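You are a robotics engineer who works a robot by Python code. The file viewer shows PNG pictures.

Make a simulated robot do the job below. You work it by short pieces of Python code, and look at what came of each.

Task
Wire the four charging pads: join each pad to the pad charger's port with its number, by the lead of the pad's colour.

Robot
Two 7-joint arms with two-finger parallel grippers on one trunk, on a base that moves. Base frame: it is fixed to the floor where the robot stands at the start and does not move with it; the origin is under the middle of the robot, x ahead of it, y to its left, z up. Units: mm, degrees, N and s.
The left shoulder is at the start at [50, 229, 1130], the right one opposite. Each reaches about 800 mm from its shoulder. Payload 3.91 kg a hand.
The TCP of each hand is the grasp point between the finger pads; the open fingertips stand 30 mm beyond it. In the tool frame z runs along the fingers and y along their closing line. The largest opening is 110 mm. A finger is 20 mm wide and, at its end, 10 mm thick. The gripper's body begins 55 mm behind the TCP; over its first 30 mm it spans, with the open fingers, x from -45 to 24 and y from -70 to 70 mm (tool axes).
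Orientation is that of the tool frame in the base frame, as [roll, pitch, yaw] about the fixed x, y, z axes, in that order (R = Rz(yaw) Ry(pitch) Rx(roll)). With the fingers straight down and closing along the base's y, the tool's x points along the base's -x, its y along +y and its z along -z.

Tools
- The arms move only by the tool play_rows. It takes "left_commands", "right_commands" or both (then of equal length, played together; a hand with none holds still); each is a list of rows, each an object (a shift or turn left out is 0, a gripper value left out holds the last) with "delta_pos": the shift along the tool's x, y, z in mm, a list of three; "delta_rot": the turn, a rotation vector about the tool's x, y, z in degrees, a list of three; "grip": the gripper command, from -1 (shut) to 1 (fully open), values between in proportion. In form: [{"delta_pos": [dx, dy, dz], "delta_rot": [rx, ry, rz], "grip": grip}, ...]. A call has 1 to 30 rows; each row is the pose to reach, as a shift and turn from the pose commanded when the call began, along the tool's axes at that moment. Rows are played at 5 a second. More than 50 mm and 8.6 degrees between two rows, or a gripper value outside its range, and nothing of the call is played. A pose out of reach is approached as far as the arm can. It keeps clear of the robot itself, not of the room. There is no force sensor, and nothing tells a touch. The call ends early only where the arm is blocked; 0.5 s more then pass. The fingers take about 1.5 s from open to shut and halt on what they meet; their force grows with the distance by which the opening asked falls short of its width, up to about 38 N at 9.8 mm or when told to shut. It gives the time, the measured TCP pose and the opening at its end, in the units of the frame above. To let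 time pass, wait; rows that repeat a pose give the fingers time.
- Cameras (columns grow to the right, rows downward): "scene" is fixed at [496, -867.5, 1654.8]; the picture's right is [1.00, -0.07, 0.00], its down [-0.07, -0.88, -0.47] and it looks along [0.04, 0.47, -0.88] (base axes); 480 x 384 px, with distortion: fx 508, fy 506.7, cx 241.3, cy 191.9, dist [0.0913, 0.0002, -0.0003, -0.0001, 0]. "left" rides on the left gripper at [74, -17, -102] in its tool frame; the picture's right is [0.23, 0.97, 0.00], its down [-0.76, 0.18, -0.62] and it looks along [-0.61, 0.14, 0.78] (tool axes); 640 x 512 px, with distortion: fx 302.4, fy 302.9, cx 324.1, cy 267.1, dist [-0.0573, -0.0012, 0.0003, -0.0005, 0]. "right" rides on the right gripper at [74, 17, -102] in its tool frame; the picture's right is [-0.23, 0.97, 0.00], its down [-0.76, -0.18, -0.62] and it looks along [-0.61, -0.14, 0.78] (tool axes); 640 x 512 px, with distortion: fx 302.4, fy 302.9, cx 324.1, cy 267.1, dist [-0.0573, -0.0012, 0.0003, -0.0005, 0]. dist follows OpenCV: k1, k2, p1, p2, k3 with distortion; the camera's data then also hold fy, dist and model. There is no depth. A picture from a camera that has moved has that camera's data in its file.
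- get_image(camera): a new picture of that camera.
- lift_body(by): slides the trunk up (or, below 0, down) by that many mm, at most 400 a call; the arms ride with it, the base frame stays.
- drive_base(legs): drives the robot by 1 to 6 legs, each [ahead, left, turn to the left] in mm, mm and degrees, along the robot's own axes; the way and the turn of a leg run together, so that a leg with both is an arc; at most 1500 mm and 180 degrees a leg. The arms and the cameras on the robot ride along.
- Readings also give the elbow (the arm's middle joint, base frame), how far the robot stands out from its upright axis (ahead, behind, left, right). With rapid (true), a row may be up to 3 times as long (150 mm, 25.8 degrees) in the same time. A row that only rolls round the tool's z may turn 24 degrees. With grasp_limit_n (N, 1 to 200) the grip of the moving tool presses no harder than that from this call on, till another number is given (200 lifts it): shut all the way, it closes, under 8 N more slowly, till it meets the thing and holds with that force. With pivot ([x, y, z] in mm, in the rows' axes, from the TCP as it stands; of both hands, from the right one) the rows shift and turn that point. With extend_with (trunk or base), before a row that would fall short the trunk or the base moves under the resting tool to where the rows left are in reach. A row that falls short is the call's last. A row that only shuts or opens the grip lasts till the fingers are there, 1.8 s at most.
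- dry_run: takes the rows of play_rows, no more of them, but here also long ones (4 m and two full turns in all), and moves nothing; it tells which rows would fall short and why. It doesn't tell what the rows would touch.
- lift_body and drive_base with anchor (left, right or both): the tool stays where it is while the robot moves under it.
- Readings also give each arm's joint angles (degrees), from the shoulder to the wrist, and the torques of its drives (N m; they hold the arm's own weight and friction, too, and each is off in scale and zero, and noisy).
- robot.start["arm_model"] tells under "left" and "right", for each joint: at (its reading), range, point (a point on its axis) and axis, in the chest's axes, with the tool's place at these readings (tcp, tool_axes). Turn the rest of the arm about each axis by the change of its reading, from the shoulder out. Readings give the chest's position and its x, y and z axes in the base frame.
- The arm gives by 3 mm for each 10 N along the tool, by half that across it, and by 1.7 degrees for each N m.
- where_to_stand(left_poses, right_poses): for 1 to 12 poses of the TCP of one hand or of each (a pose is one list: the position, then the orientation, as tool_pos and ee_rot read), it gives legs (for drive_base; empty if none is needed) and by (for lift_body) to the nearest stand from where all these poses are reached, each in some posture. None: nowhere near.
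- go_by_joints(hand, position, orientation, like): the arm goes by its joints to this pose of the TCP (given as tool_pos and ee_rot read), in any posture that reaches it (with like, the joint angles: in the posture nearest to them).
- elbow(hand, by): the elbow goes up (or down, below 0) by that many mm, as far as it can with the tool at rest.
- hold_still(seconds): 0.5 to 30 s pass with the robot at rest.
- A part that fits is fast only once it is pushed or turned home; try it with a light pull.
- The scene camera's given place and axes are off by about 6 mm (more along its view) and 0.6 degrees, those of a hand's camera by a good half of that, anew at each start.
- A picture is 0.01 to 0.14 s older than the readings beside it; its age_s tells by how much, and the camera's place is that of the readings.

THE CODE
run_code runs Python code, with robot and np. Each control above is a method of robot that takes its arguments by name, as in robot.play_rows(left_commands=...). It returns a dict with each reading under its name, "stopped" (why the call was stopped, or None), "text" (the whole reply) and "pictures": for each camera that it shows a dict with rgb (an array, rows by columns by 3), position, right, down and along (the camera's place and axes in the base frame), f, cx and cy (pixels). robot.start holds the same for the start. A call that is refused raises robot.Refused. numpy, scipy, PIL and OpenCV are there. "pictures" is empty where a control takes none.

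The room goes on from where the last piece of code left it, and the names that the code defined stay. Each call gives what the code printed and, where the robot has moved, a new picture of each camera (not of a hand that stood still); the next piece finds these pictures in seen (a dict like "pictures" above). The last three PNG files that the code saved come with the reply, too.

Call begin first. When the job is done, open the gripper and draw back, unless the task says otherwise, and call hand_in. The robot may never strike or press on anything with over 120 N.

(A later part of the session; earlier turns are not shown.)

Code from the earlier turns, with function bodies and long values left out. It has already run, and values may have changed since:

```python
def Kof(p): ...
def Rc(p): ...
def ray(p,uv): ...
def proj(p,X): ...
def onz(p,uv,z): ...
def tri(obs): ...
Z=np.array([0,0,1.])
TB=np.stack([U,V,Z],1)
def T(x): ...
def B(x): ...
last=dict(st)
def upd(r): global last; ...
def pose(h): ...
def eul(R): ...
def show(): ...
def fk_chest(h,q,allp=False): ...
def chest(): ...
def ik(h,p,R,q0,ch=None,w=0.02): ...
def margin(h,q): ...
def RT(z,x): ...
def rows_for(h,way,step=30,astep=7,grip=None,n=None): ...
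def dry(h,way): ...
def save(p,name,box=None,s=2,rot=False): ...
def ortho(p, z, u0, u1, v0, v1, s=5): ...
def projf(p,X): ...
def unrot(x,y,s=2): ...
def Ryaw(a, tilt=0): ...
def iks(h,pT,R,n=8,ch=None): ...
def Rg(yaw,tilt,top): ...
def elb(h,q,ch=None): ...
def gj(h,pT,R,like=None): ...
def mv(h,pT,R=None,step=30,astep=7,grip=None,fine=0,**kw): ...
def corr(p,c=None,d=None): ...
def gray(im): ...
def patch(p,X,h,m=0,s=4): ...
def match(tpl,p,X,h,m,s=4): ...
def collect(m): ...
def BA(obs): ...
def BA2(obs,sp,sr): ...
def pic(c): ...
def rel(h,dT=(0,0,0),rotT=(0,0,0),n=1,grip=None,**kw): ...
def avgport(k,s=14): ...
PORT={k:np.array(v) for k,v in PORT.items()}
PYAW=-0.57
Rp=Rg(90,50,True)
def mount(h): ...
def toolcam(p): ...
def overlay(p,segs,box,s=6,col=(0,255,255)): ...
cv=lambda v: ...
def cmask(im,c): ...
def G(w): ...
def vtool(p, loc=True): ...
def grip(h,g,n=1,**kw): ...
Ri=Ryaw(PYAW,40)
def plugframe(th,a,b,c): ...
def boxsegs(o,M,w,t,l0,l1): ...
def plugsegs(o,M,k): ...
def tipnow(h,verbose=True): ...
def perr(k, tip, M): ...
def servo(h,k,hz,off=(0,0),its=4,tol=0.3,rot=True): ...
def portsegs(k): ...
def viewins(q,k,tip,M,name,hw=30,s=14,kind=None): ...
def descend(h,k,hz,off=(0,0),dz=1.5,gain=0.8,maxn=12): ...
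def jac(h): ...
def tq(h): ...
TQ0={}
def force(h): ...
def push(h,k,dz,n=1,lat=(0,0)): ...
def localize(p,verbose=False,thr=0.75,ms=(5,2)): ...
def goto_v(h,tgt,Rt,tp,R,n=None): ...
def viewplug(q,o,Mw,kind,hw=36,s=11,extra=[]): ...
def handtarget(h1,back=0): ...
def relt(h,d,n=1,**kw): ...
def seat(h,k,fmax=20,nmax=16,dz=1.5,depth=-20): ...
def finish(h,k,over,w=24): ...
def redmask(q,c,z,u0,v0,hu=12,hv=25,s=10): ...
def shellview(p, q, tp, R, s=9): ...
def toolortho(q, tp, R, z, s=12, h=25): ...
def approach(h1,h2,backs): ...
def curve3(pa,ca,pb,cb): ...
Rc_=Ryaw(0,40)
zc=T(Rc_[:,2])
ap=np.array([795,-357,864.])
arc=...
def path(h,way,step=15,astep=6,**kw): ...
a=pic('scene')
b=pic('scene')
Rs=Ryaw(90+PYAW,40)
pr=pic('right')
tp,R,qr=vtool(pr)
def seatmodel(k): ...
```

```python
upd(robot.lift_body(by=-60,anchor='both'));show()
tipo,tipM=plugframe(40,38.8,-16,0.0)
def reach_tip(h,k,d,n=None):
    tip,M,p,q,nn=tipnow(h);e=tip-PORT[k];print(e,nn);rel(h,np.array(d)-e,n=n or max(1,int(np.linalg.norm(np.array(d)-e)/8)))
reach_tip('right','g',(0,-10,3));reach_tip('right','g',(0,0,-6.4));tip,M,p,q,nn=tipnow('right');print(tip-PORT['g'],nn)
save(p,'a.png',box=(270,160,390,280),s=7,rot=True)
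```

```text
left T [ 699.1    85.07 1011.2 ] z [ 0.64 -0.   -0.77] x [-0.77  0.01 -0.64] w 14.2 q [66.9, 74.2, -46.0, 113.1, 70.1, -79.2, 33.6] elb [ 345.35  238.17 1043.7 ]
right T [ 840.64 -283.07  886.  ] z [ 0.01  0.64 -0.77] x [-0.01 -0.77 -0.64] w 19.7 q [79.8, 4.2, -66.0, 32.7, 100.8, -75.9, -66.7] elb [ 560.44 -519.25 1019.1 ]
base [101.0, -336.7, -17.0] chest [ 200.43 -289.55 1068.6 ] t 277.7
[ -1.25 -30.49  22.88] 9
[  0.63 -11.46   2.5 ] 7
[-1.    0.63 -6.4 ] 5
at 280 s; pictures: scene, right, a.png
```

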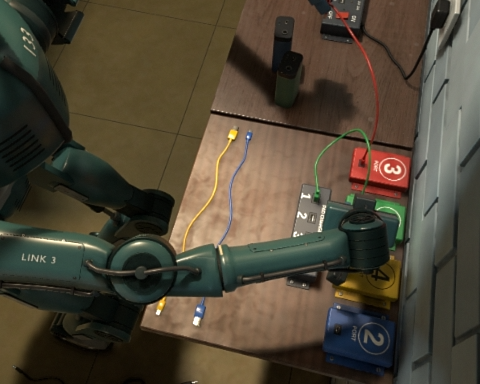

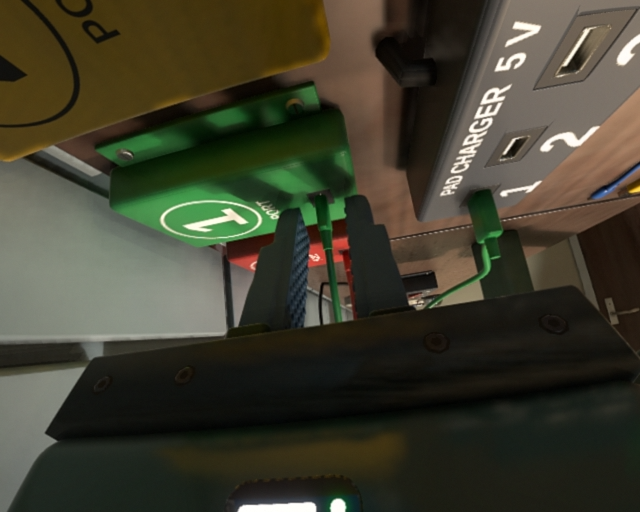

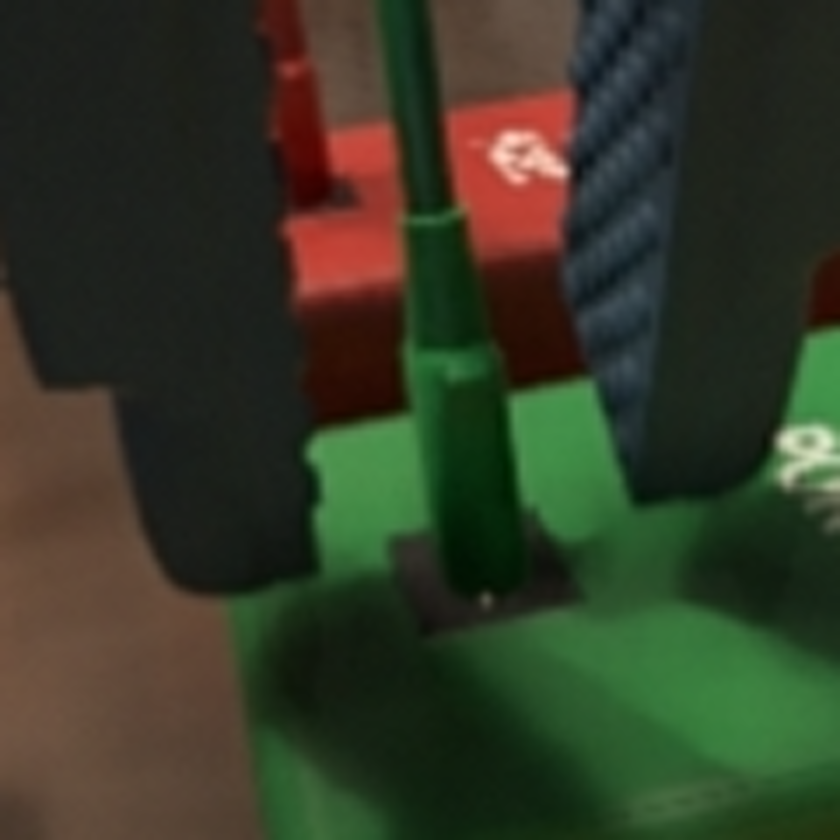

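```python
rel('right',(1.0,0,0))
grip('right',-1,4);print(last['right_width'])
TQ0['right']=tq('right');push('right','g',0)
n=0
for i in range(6):
    tip,M,q,e=push('right','g',2.2);n+=2.2
    if force('right')[2]<-16:break
push('right','g',-n+1,n=3)
grip('right',G(20),2)
b=pic('right')
save(np.hstack([x['rgb'][160:280,270:390][::-1,::-1] for x in(p,b)]),'a.png',s=7)
rel('right',(0,-35,32),n=4);
```

```text
4.8
  push 0.0 [0 0] tip [-0.06  1.3  -6.03] rot [  0.49  -0.   -89.67] 6 F [-1. -0.  0.]
  push 2.2 [0 0] tip [-0.06  1.3  -6.01] rot [  0.48   0.13 -89.68] 6 F [ 1.  1. -4.]
  push 2.2 [0 0] tip [-0.05  1.32 -6.03] rot [  0.4    0.35 -89.72] 6 F [ 1.  1. -7.]
  push 2.2 [0 0] tip [-0.04  1.33 -6.03] rot [  0.19   0.28 -89.8 ] 6 F [ 3.  2. -9.]
  push 2.2 [0 0] tip [-0.01  1.31 -6.08] rot [  0.13   0.4  -89.89] 6 F [  4.   2. -12.]
  push 2.2 [0 0] tip [ 0.02  1.26 -6.18] rot [ -0.     0.73 -89.89] 7 F [  5.   3. -17.]
  push -10.0 [0 0] tip [-0.03  1.33 -6.23] rot [  0.23  -0.25 -89.89] 6 F [ 4.  1. -2.]
at 287 s; pictures: scene, right, a.png
```

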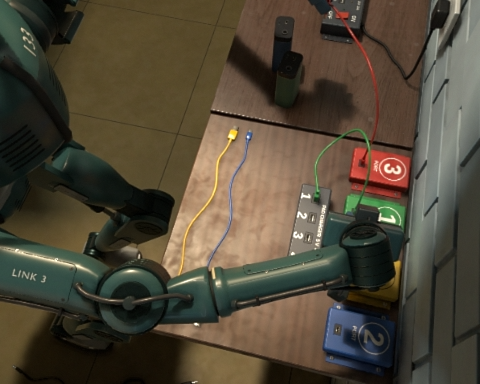

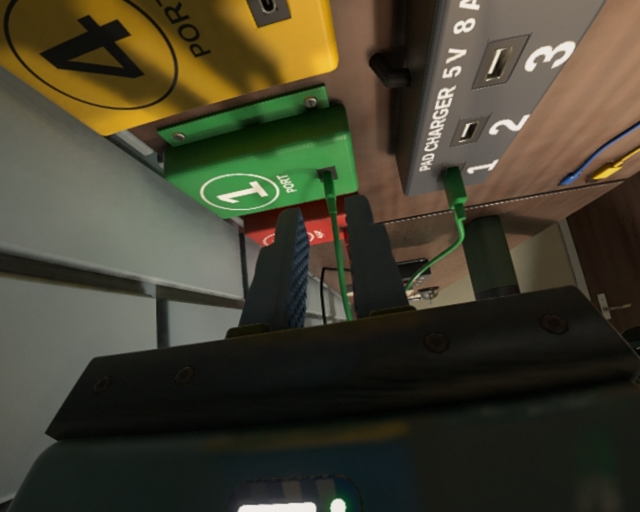

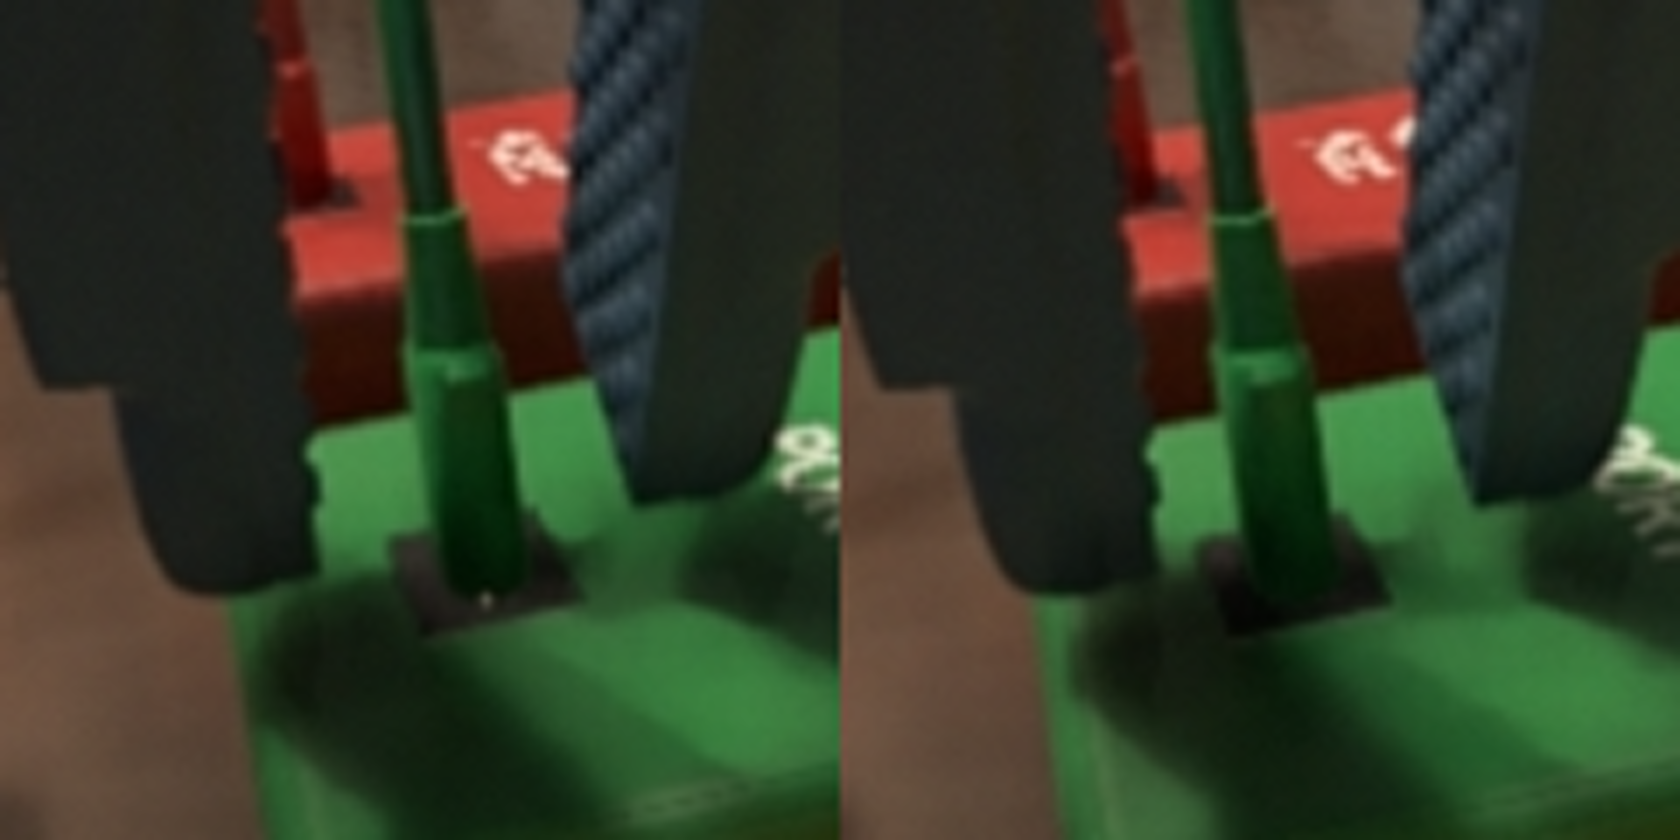

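```python
mv('right',[800,-400,940],Ryaw(90,50),grip=G(60))
upd(robot.lift_body(by=50,anchor='both'))
mv('right',[790,-440,930],Ryaw(90,50))
mv('left',[700,-60,1050],Ri,step=20);mv('left',[720,-230,1020],Ri,step=15)
a=pic('scene')
mv('left',[745,-309,960],Ri,step=15);mv('left',[748,-309,900],Ri,step=15);show()
b=pic('scene')
save(np.hstack([x['rgb'][100:300,220:420] for x in(a,b)]),'a.png',s=4)
```

```text
left T [ 746.68 -306.68  899.3 ] z [ 0.64 -0.01 -0.77] x [-0.77  0.01 -0.64] w 14.2 q [67.6, 10.3, -76.4, 91.2, 29.3, -87.8, 73.1] elb [ 536.63  -21.86 1005.2 ]
right T [ 790.47 -439.77  930.9 ] z [ 0.    0.76 -0.64] x [-0.   -0.64 -0.76] w 59.7 q [67.5, 33.6, -57.6, 60.6, 110.9, -79.2, -71.2] elb [ 504.16 -674.53 1027.5 ]
base [101.0, -336.7, -17.0] chest [ 200.41 -288.82 1117.4 ] t 299.2
at 299 s; pictures: scene, right, left, a.png
```

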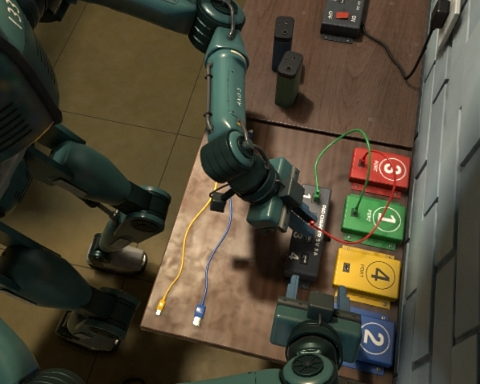

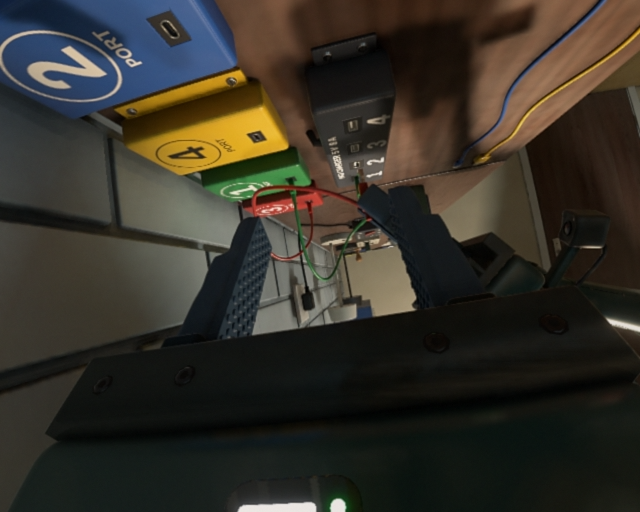

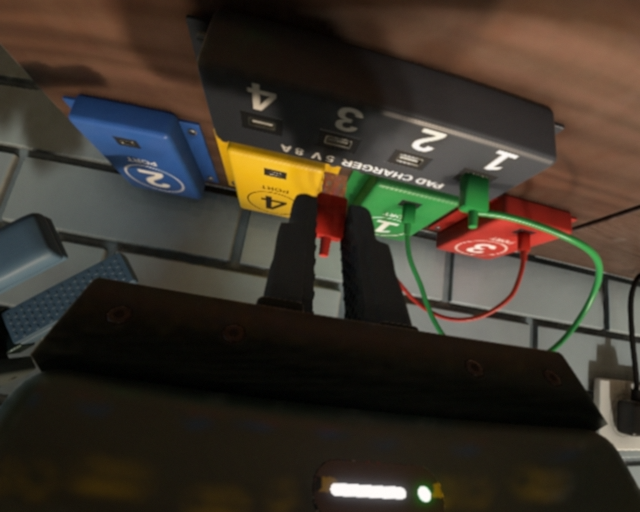

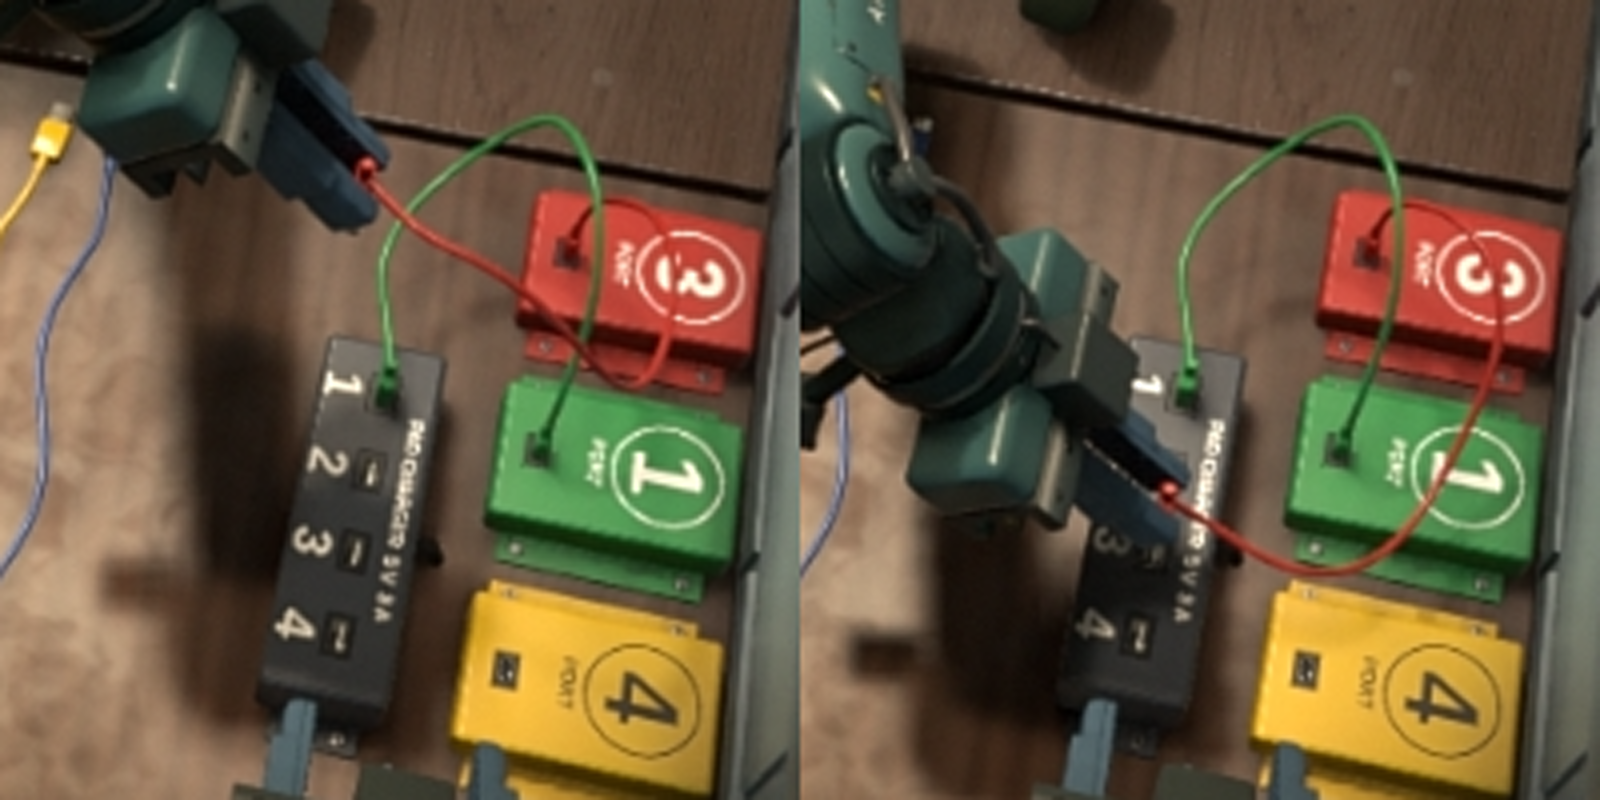

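```python
tipo,tipM=plugframe(40,43.8,-18.2,0.25)
mv('right',[790,-405,910],Ryaw(90,50),step=20)
TQ0.pop('left',None)
tip,M,p,q=servo('left','3',7,its=1)
pr=pic('right');qr=localize(pr)[0]
viewins(qr,'3',tip,M,'a.png',s=10);_=viewins(q,'3',tip,M,'b.png',s=10)
```

```text
tip [ 0.37  0.98 20.11] rot [ 0.19 -0.04  0.07] n 13
  tip [ 0.94 -0.65  7.43] rot [ 0.17 -0.05  0.04] n 10
at 301 s; pictures: scene, right, left, a.png, b.png
```

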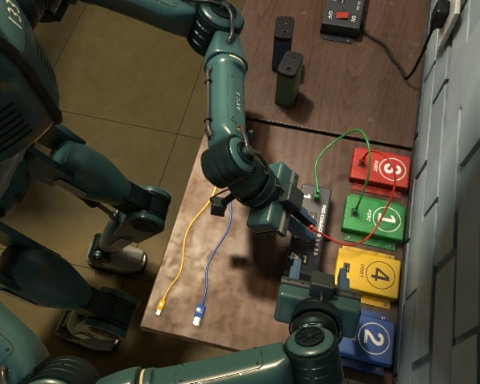

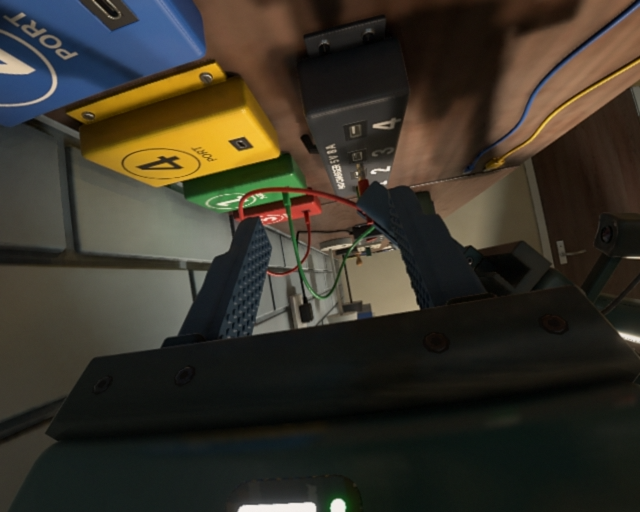

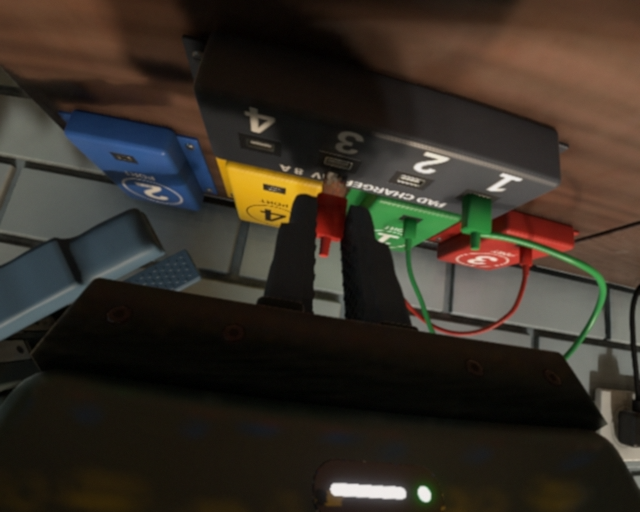

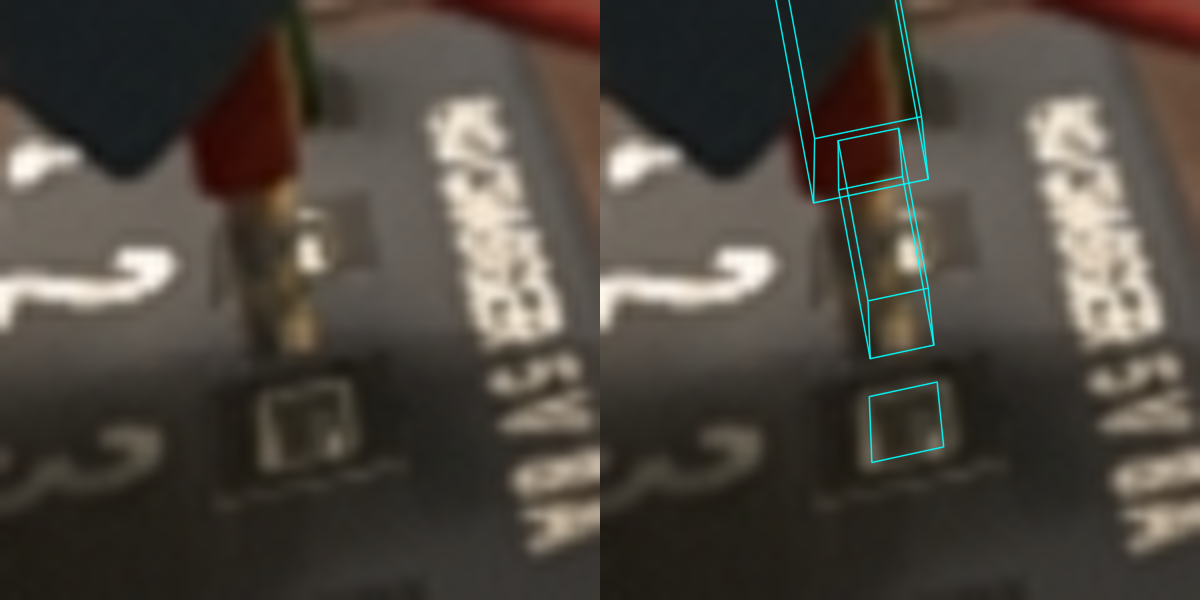

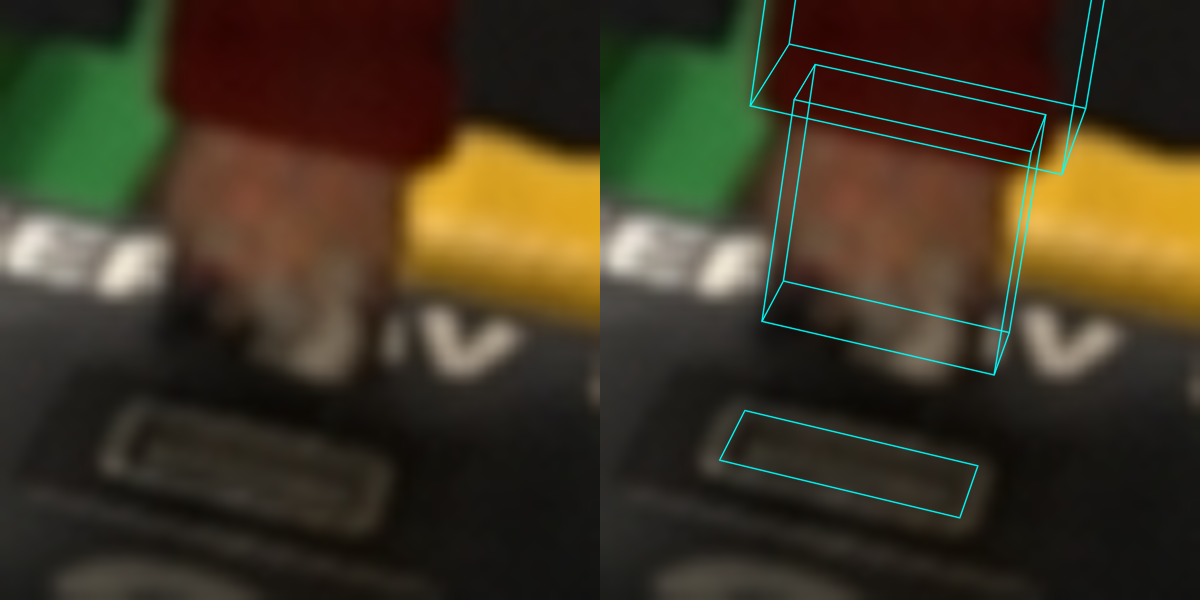

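```python
tipo,tipM=plugframe(40,43.9,-16.9,0.5)
tip,M,q,e=descend('left','3',1.4,gain=0.6)
TQ0['left']=tq('left')
pr=pic('right');qr=localize(pr)[0]
viewins(qr,'3',tip,M,'a.png',s=10);_=viewins(q,'3',tip,M,'b.png',s=10)
```

```text
start [-0.36 -0.38  7.34] [ 0.17 -0.06  0.04] 10
  push 1.5 [0.2 0.2] tip [-0.75  0.46  5.22] rot [ 0.2  -0.04  0.05] 7 F 
  push 1.5 [ 0.4 -0.3] tip [ 0.49 -0.42  4.32] rot [ 0.2  -0.04  0.08] 9 F 
  push 1.5 [-0.3  0.3] tip [-0.02 -0.5   2.72] rot [ 0.19 -0.04  0.09] 7 F 
  push 1.3 [0.  0.3] tip [-0.26  0.37  1.67] rot [ 0.22 -0.05  0.13] 7 F
at 303 s; pictures: scene, left, a.png, b.png
```

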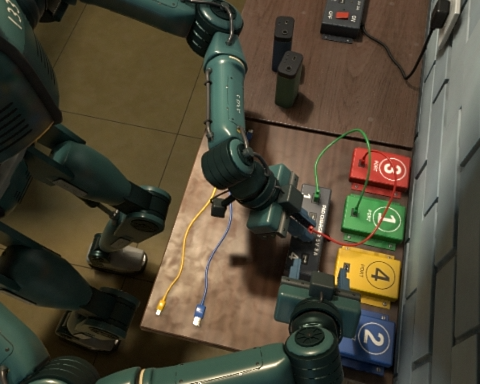

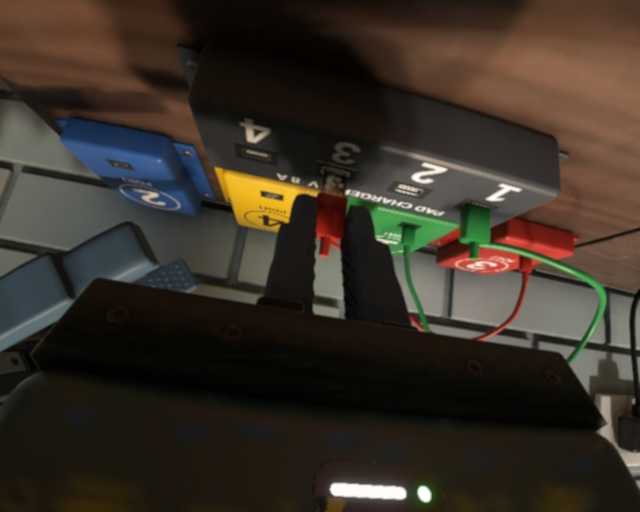

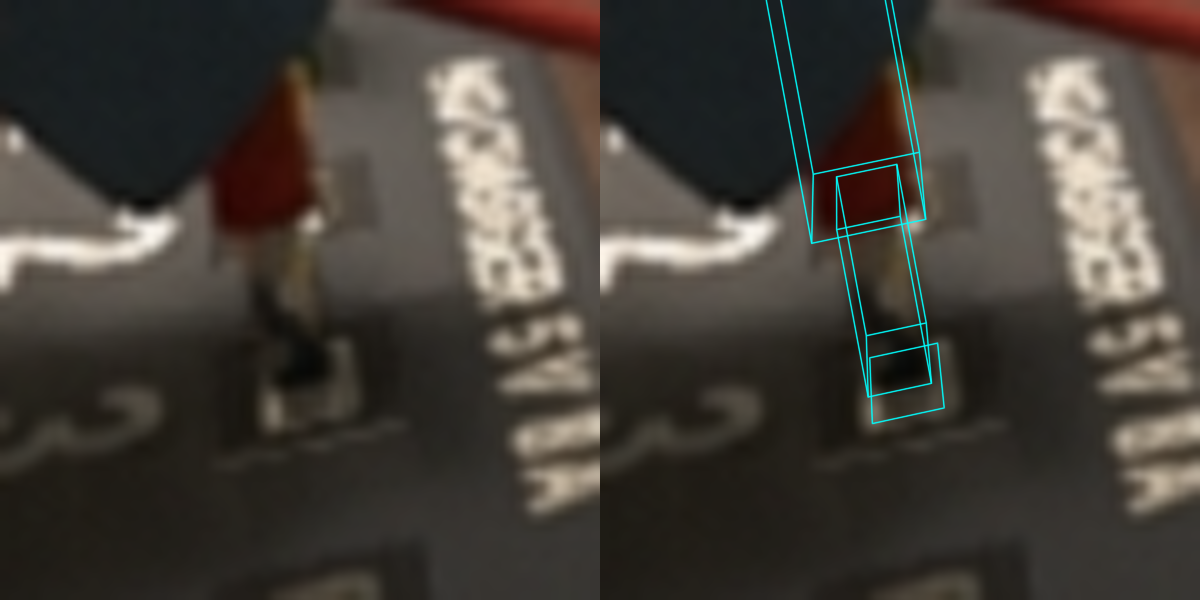

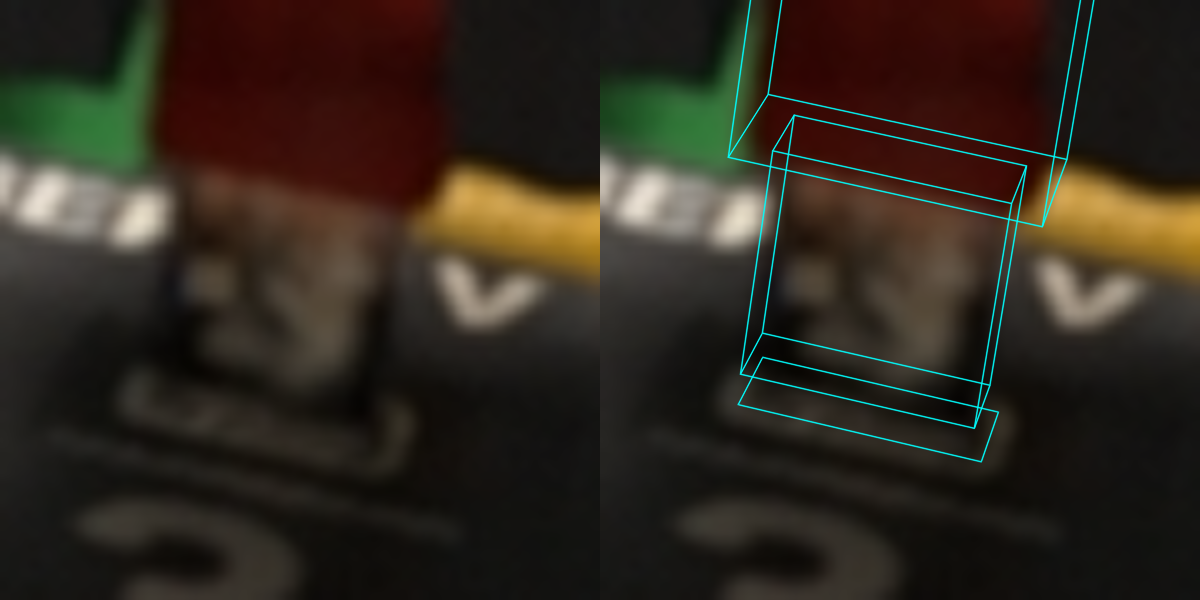

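```python
tip,M,q,e=push('left','3',1.4,lat=(0.15,-0.15))
tip,M,q,e=seat('left','3',fmax=9,nmax=5)
if e[2]<-2.5: tip,M,q,e=seat('left','3',fmax=20,depth=-10.5)
pr=pic('right');qr=localize(pr)[0]
viewins(qr,'3',tip,M,'a.png',s=10);_=viewins(q,'3',tip,M,'b.png',s=10)
```

```text
push 1.4 [ 0.2 -0.2] tip [-0.1   0.4  -0.27] rot [0.2  0.11 0.02] 6 F [ 1. -1. -0.]
  push 1.5 [0 0] tip [ 0.12  0.04 -1.31] rot [0.24 0.06 0.06] 6 F [ 0. -0. -1.]
  push 1.5 [0 0] tip [ 0.21  0.03 -2.58] rot [-0.2   0.34 -0.03] 6 F [ 0. -1. -2.]
  push 1.5 [0 0] tip [ 0.21  0.03 -3.15] rot [-0.28  0.32  0.01] 6 F [ 1. -1. -3.]
  push 1.5 [0 0] tip [ 0.16  0.03 -3.84] rot [-0.23  0.37  0.08] 6 F [ 1. -1. -4.]
  push 1.5 [0 0] tip [ 0.19  0.03 -4.11] rot [-0.28  0.47 -0.01] 6 F [-2. -0. -4.]
  push 1.5 [0 0] tip [ 0.19  0.03 -5.83] rot [-0.27  0.59  0.02] 6 F [-1. -1. -4.]
  push 1.5 [0 0] tip [ 0.1  -0.   -6.45] rot [-0.17  0.62 -0.02] 6 F [-0. -1. -6.]
  push 1.5 [0 0] tip [ 0.13  0.   -6.79] rot [-0.16  0.7  -0.01] 6 F [ 0. -2. -7.]
  push 1.5 [0 0] tip [ 0.15  0.03 -7.18] rot [0.02 1.13 0.03] 6 F [-2.  0. -8.]
  push 1.5 [0 0] tip [ 0.26  0.05 -7.9 ] rot [ 0.01  1.3  -0.04] 6 F [ -3.  -0. -10.]
  push 1.5 [0 0] tip [  0.25   0.03 -11.33] rot [-0.16  1.01 -0.03] 5 F [-1. -1. -8.]
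  push 1.5 [0 0] tip [  0.34   0.04 -12.26] rot [-0.16  0.99 -0.13] 5 F [-0. -2. -9.]
  push 1.5 [0 0] tip [  0.27   0.01 -12.26] rot [-0.12  1.15 -0.07] 5 F [ -3.  -1. -10.]
  push 1.5 [0 0] tip [  0.2   -0.02 -12.28] rot [-0.12  1.22 -0.06] 5 F [  0.  -3. -12.]
at 309 s; pictures: scene, left, a.png, b.png
```

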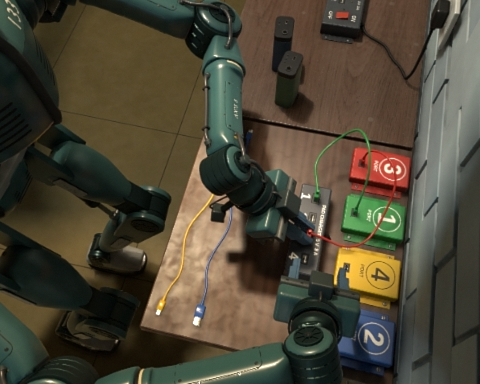

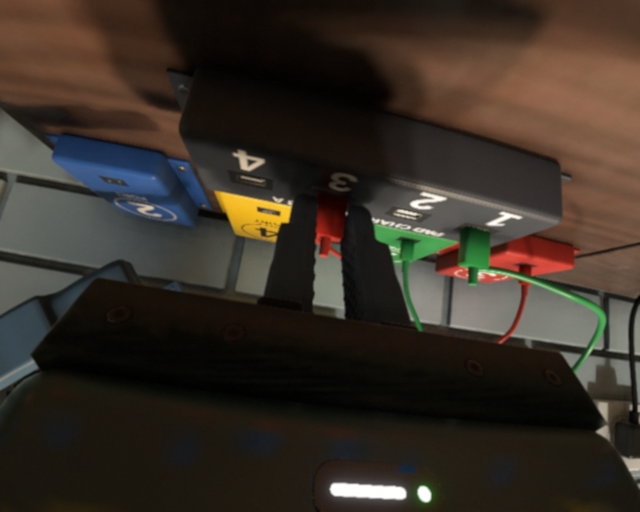

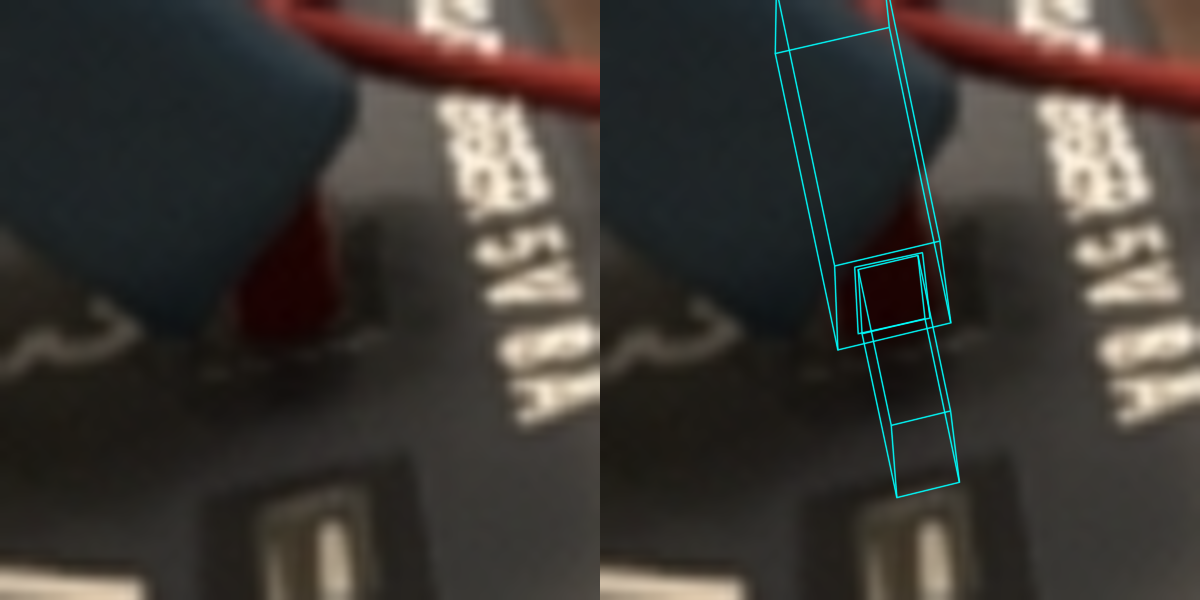

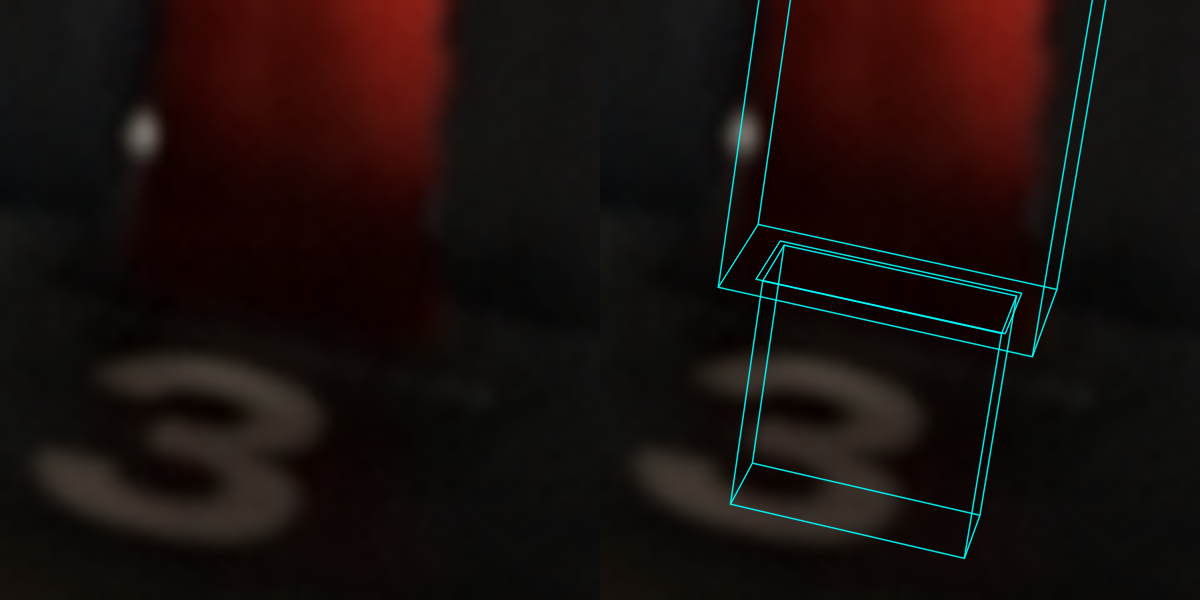

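```python
push('left','3',3)
finish('left','3',11)
mv('right',[760,-450,960],Ryaw(90,50),step=20)
mv('left',[640,-230,980],Ri)
sc=pic('scene');save(sc,'b.png',box=(200,110,420,320),s=5)
```

```text
push 3.0 [0 0] tip [  0.28  -0.02 -12.35] rot [-0.11  1.53 -0.1 ] 5 F [  0.  -3. -16.]
  push -11.0 [0 0] tip [  0.3    0.04 -12.42] rot [-0.18  0.64 -0.1 ] 5 F [-1. -1. -3.]
  push -3.5 [0 0] tip [  0.2    0.05 -12.4 ] rot [-0.18  0.09 -0.06] 5 F [-1. -0.  2.]
  push 12.3 [0 0] tip [  0.39   0.03 -12.37] rot [-0.12  1.26 -0.17] 5 F [  0.  -3. -13.]
  push -8.3 [0 0] tip [  0.18   0.02 -12.37] rot [-0.19  0.55 -0.07] 5 F [ 0. -3. -4.]
at 317 s; pictures: scene, right, left, b.png
```

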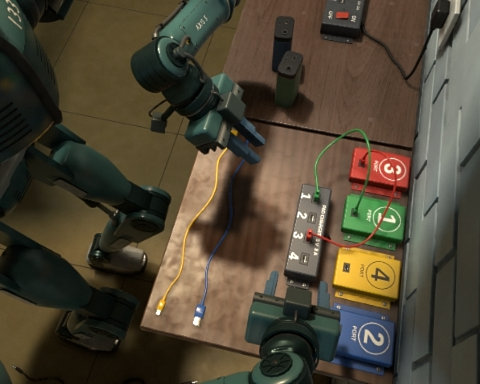

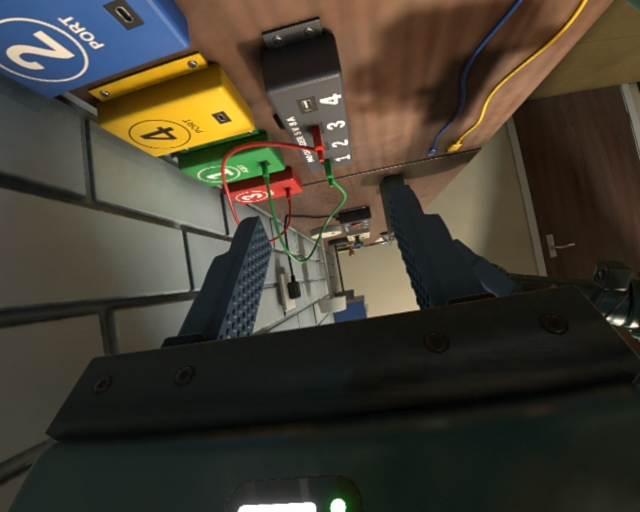

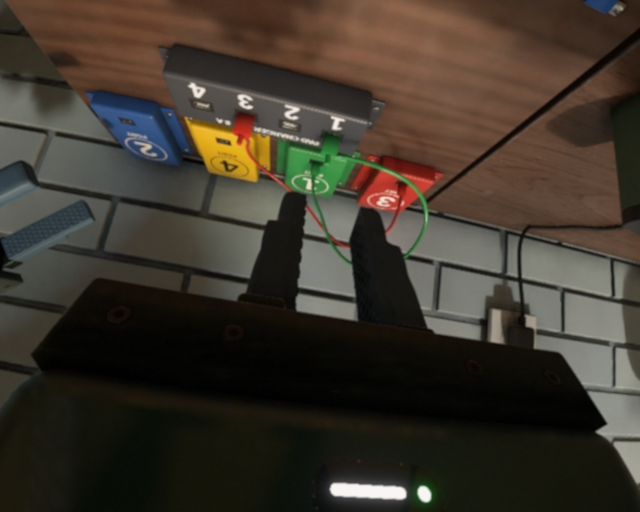

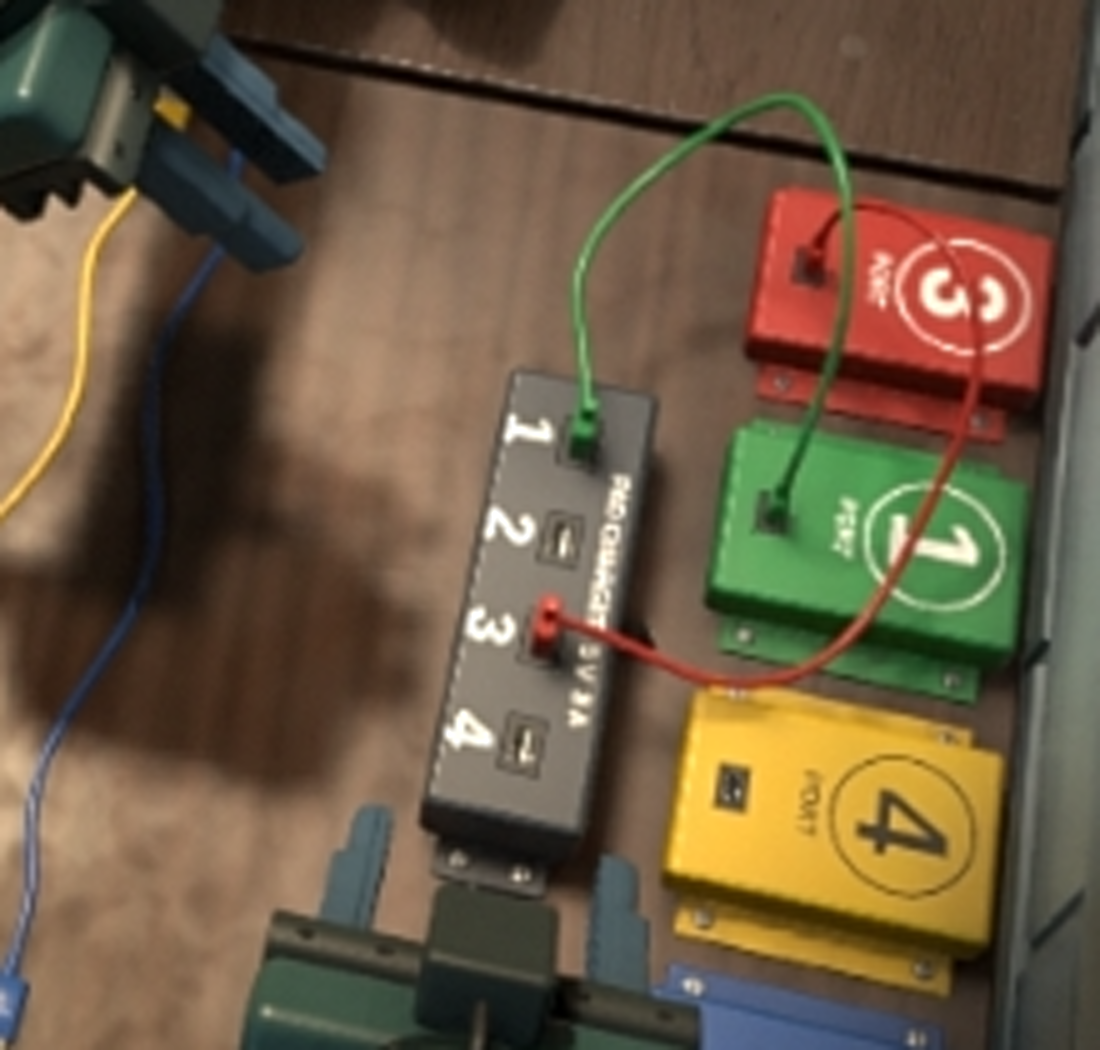

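```python
mv('left',[640,-100,1060],Ri);mv('left',[640,60,1090],Ryaw(-20,40))
print(dry('right',[([680,-330,1010],Ri),([630,-170,950],Rp),([613,-123,830],Rp),([670,-150,1010],Rp),([700,-300,1010],Ri),([780,-440,960],Ri),([814,-451,853],Ri)]))
mv('right',[680,-330,1010],Ri);mv('right',[630,-170,950],Rp,grip=G(21));mv('right',[614,-124,856],Rp,step=20);show()
p=pic('right');tp,R,q=vtool(p,False);print(tp)
save(ortho(q,805.3,590,640,-135,-75,12),'a.png',s=1)
```

```text
every row is in reach
left T [ 638.48   59.23 1088.7 ] z [ 0.6  -0.22 -0.77] x [-0.72  0.26 -0.64] w 24.1 q [74.0, 85.3, -49.5, 120.1, 91.1, -73.3, 15.6] elb [ 290.85  250.57 1119.8 ]
right T [ 614.39 -124.45  856.2 ] z [-0.    0.77 -0.64] x [-0.    0.64  0.77] w 20.8 q [39.4, 1.8, -53.2, 89.9, 59.0, -67.3, 148.8] elb [ 458.4  -511.12  885.5 ]
base [101.0, -336.7, -17.0] chest [ 201.58 -288.87 1118.3 ] t 329.3
[ 611.63 -122.61  856.82]
at 329 s; pictures: scene, right, left, a.png
```

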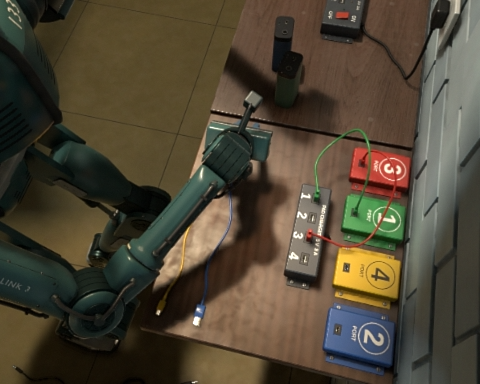

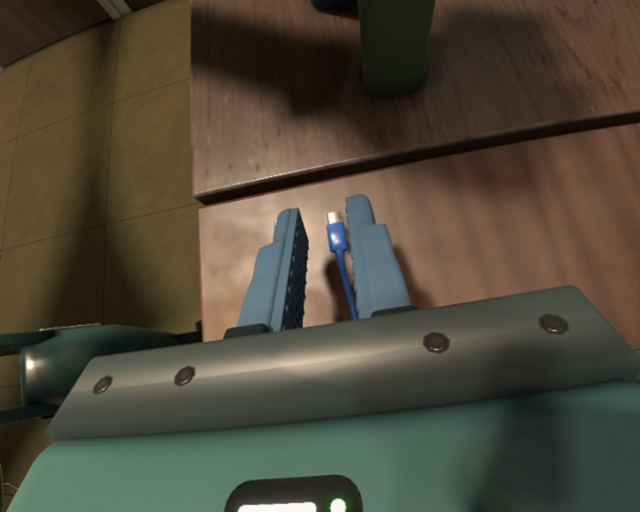

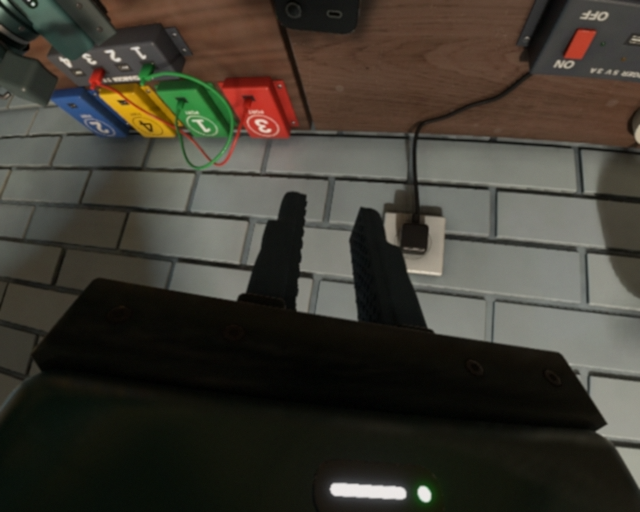

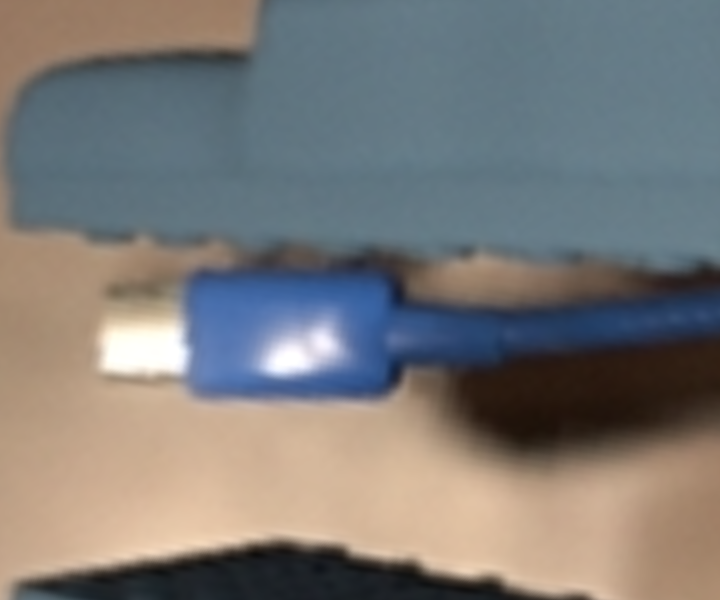

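```python
upd(robot.elbow(hand='right',by=70));show()
p=pic('right');tp,R,q=vtool(p,False);print(tp,T(pose('right')[0]))
rel('right',(0.5,1.2,-17),n=3)
p=pic('right');tp,R,q=vtool(p,False);print(tp,T(pose('right')[0]))
tipo,tipM=plugframe(40,36.5,-24.0,0.0)
o=B(tp)+R@tipo;o[2]=805.3
save(viewplug(q,o,R@tipM,'C',36,10),'a.png',s=1)
```

```text
left T [ 638.51   59.13 1089.  ] z [ 0.6  -0.22 -0.77] x [-0.72  0.26 -0.64] w 24.1 q [74.0, 85.3, -49.5, 120.0, 91.1, -73.3, 15.6] elb [ 290.51  249.   1119.1 ]
right T [ 612.63 -123.54  856.7 ] z [ 0.    0.77 -0.64] x [-0.    0.64  0.77] w 20.8 q [58.6, 10.8, -77.3, 90.1, 74.8, -47.3, 159.1] elb [ 520.35 -557.25  958.9 ]
base [101.0, -336.7, -17.0] chest [ 201.52 -289.   1118.2 ] t 330.4
[ 613.41 -124.28  856.27] [ 612.63 -123.54  856.7 ]
[ 612.22 -122.84  838.64] [ 612.98 -123.33  840.5 ]
at 331 s; pictures: scene, right, a.png
```

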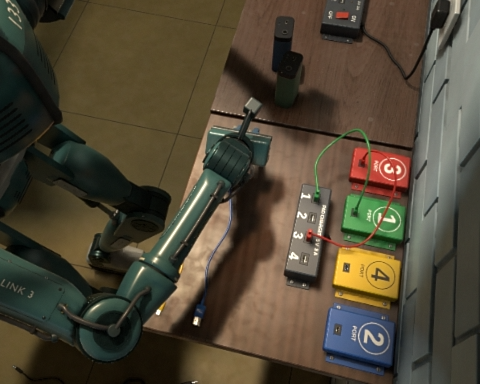

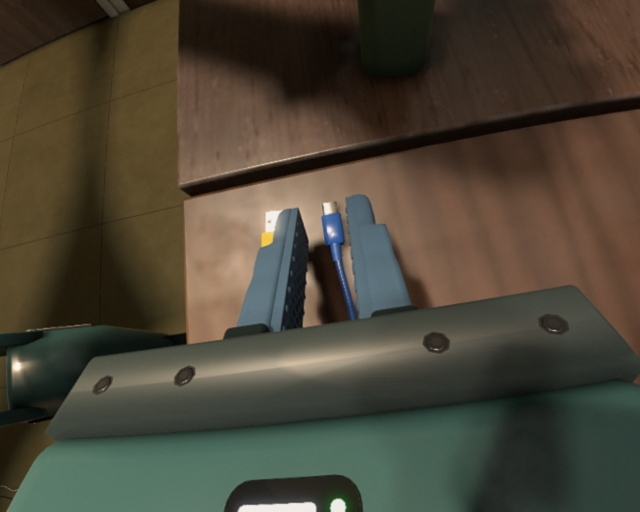

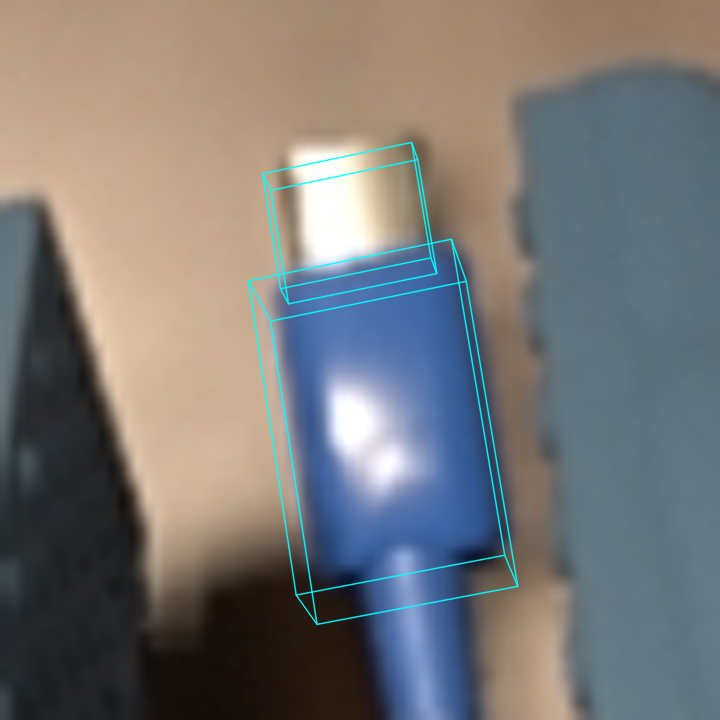

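```python
rel('right',(0.8,0.8,-10.2),n=3)
a=pic('right');print(vtool(a,False)[0],T(pose('right')[0]))
grip('right',G(15));grip('right',-1,3);print(last['right_width'])
b=pic('right')
rel('right',(5,0,50),n=4);c=pic('right')
save(np.hstack([viewplug(toolcam(x),tipo,tipM,'C',32,9) for x in(a,b,c)]),'a.png',s=1)
mv('right',[690,-135,1015],Rp,step=15)
```

```text
[ 612.89 -122.74  829.05] [ 613.95 -122.07  829.8 ]
9.7
at 338 s; pictures: scene, right, a.png
```

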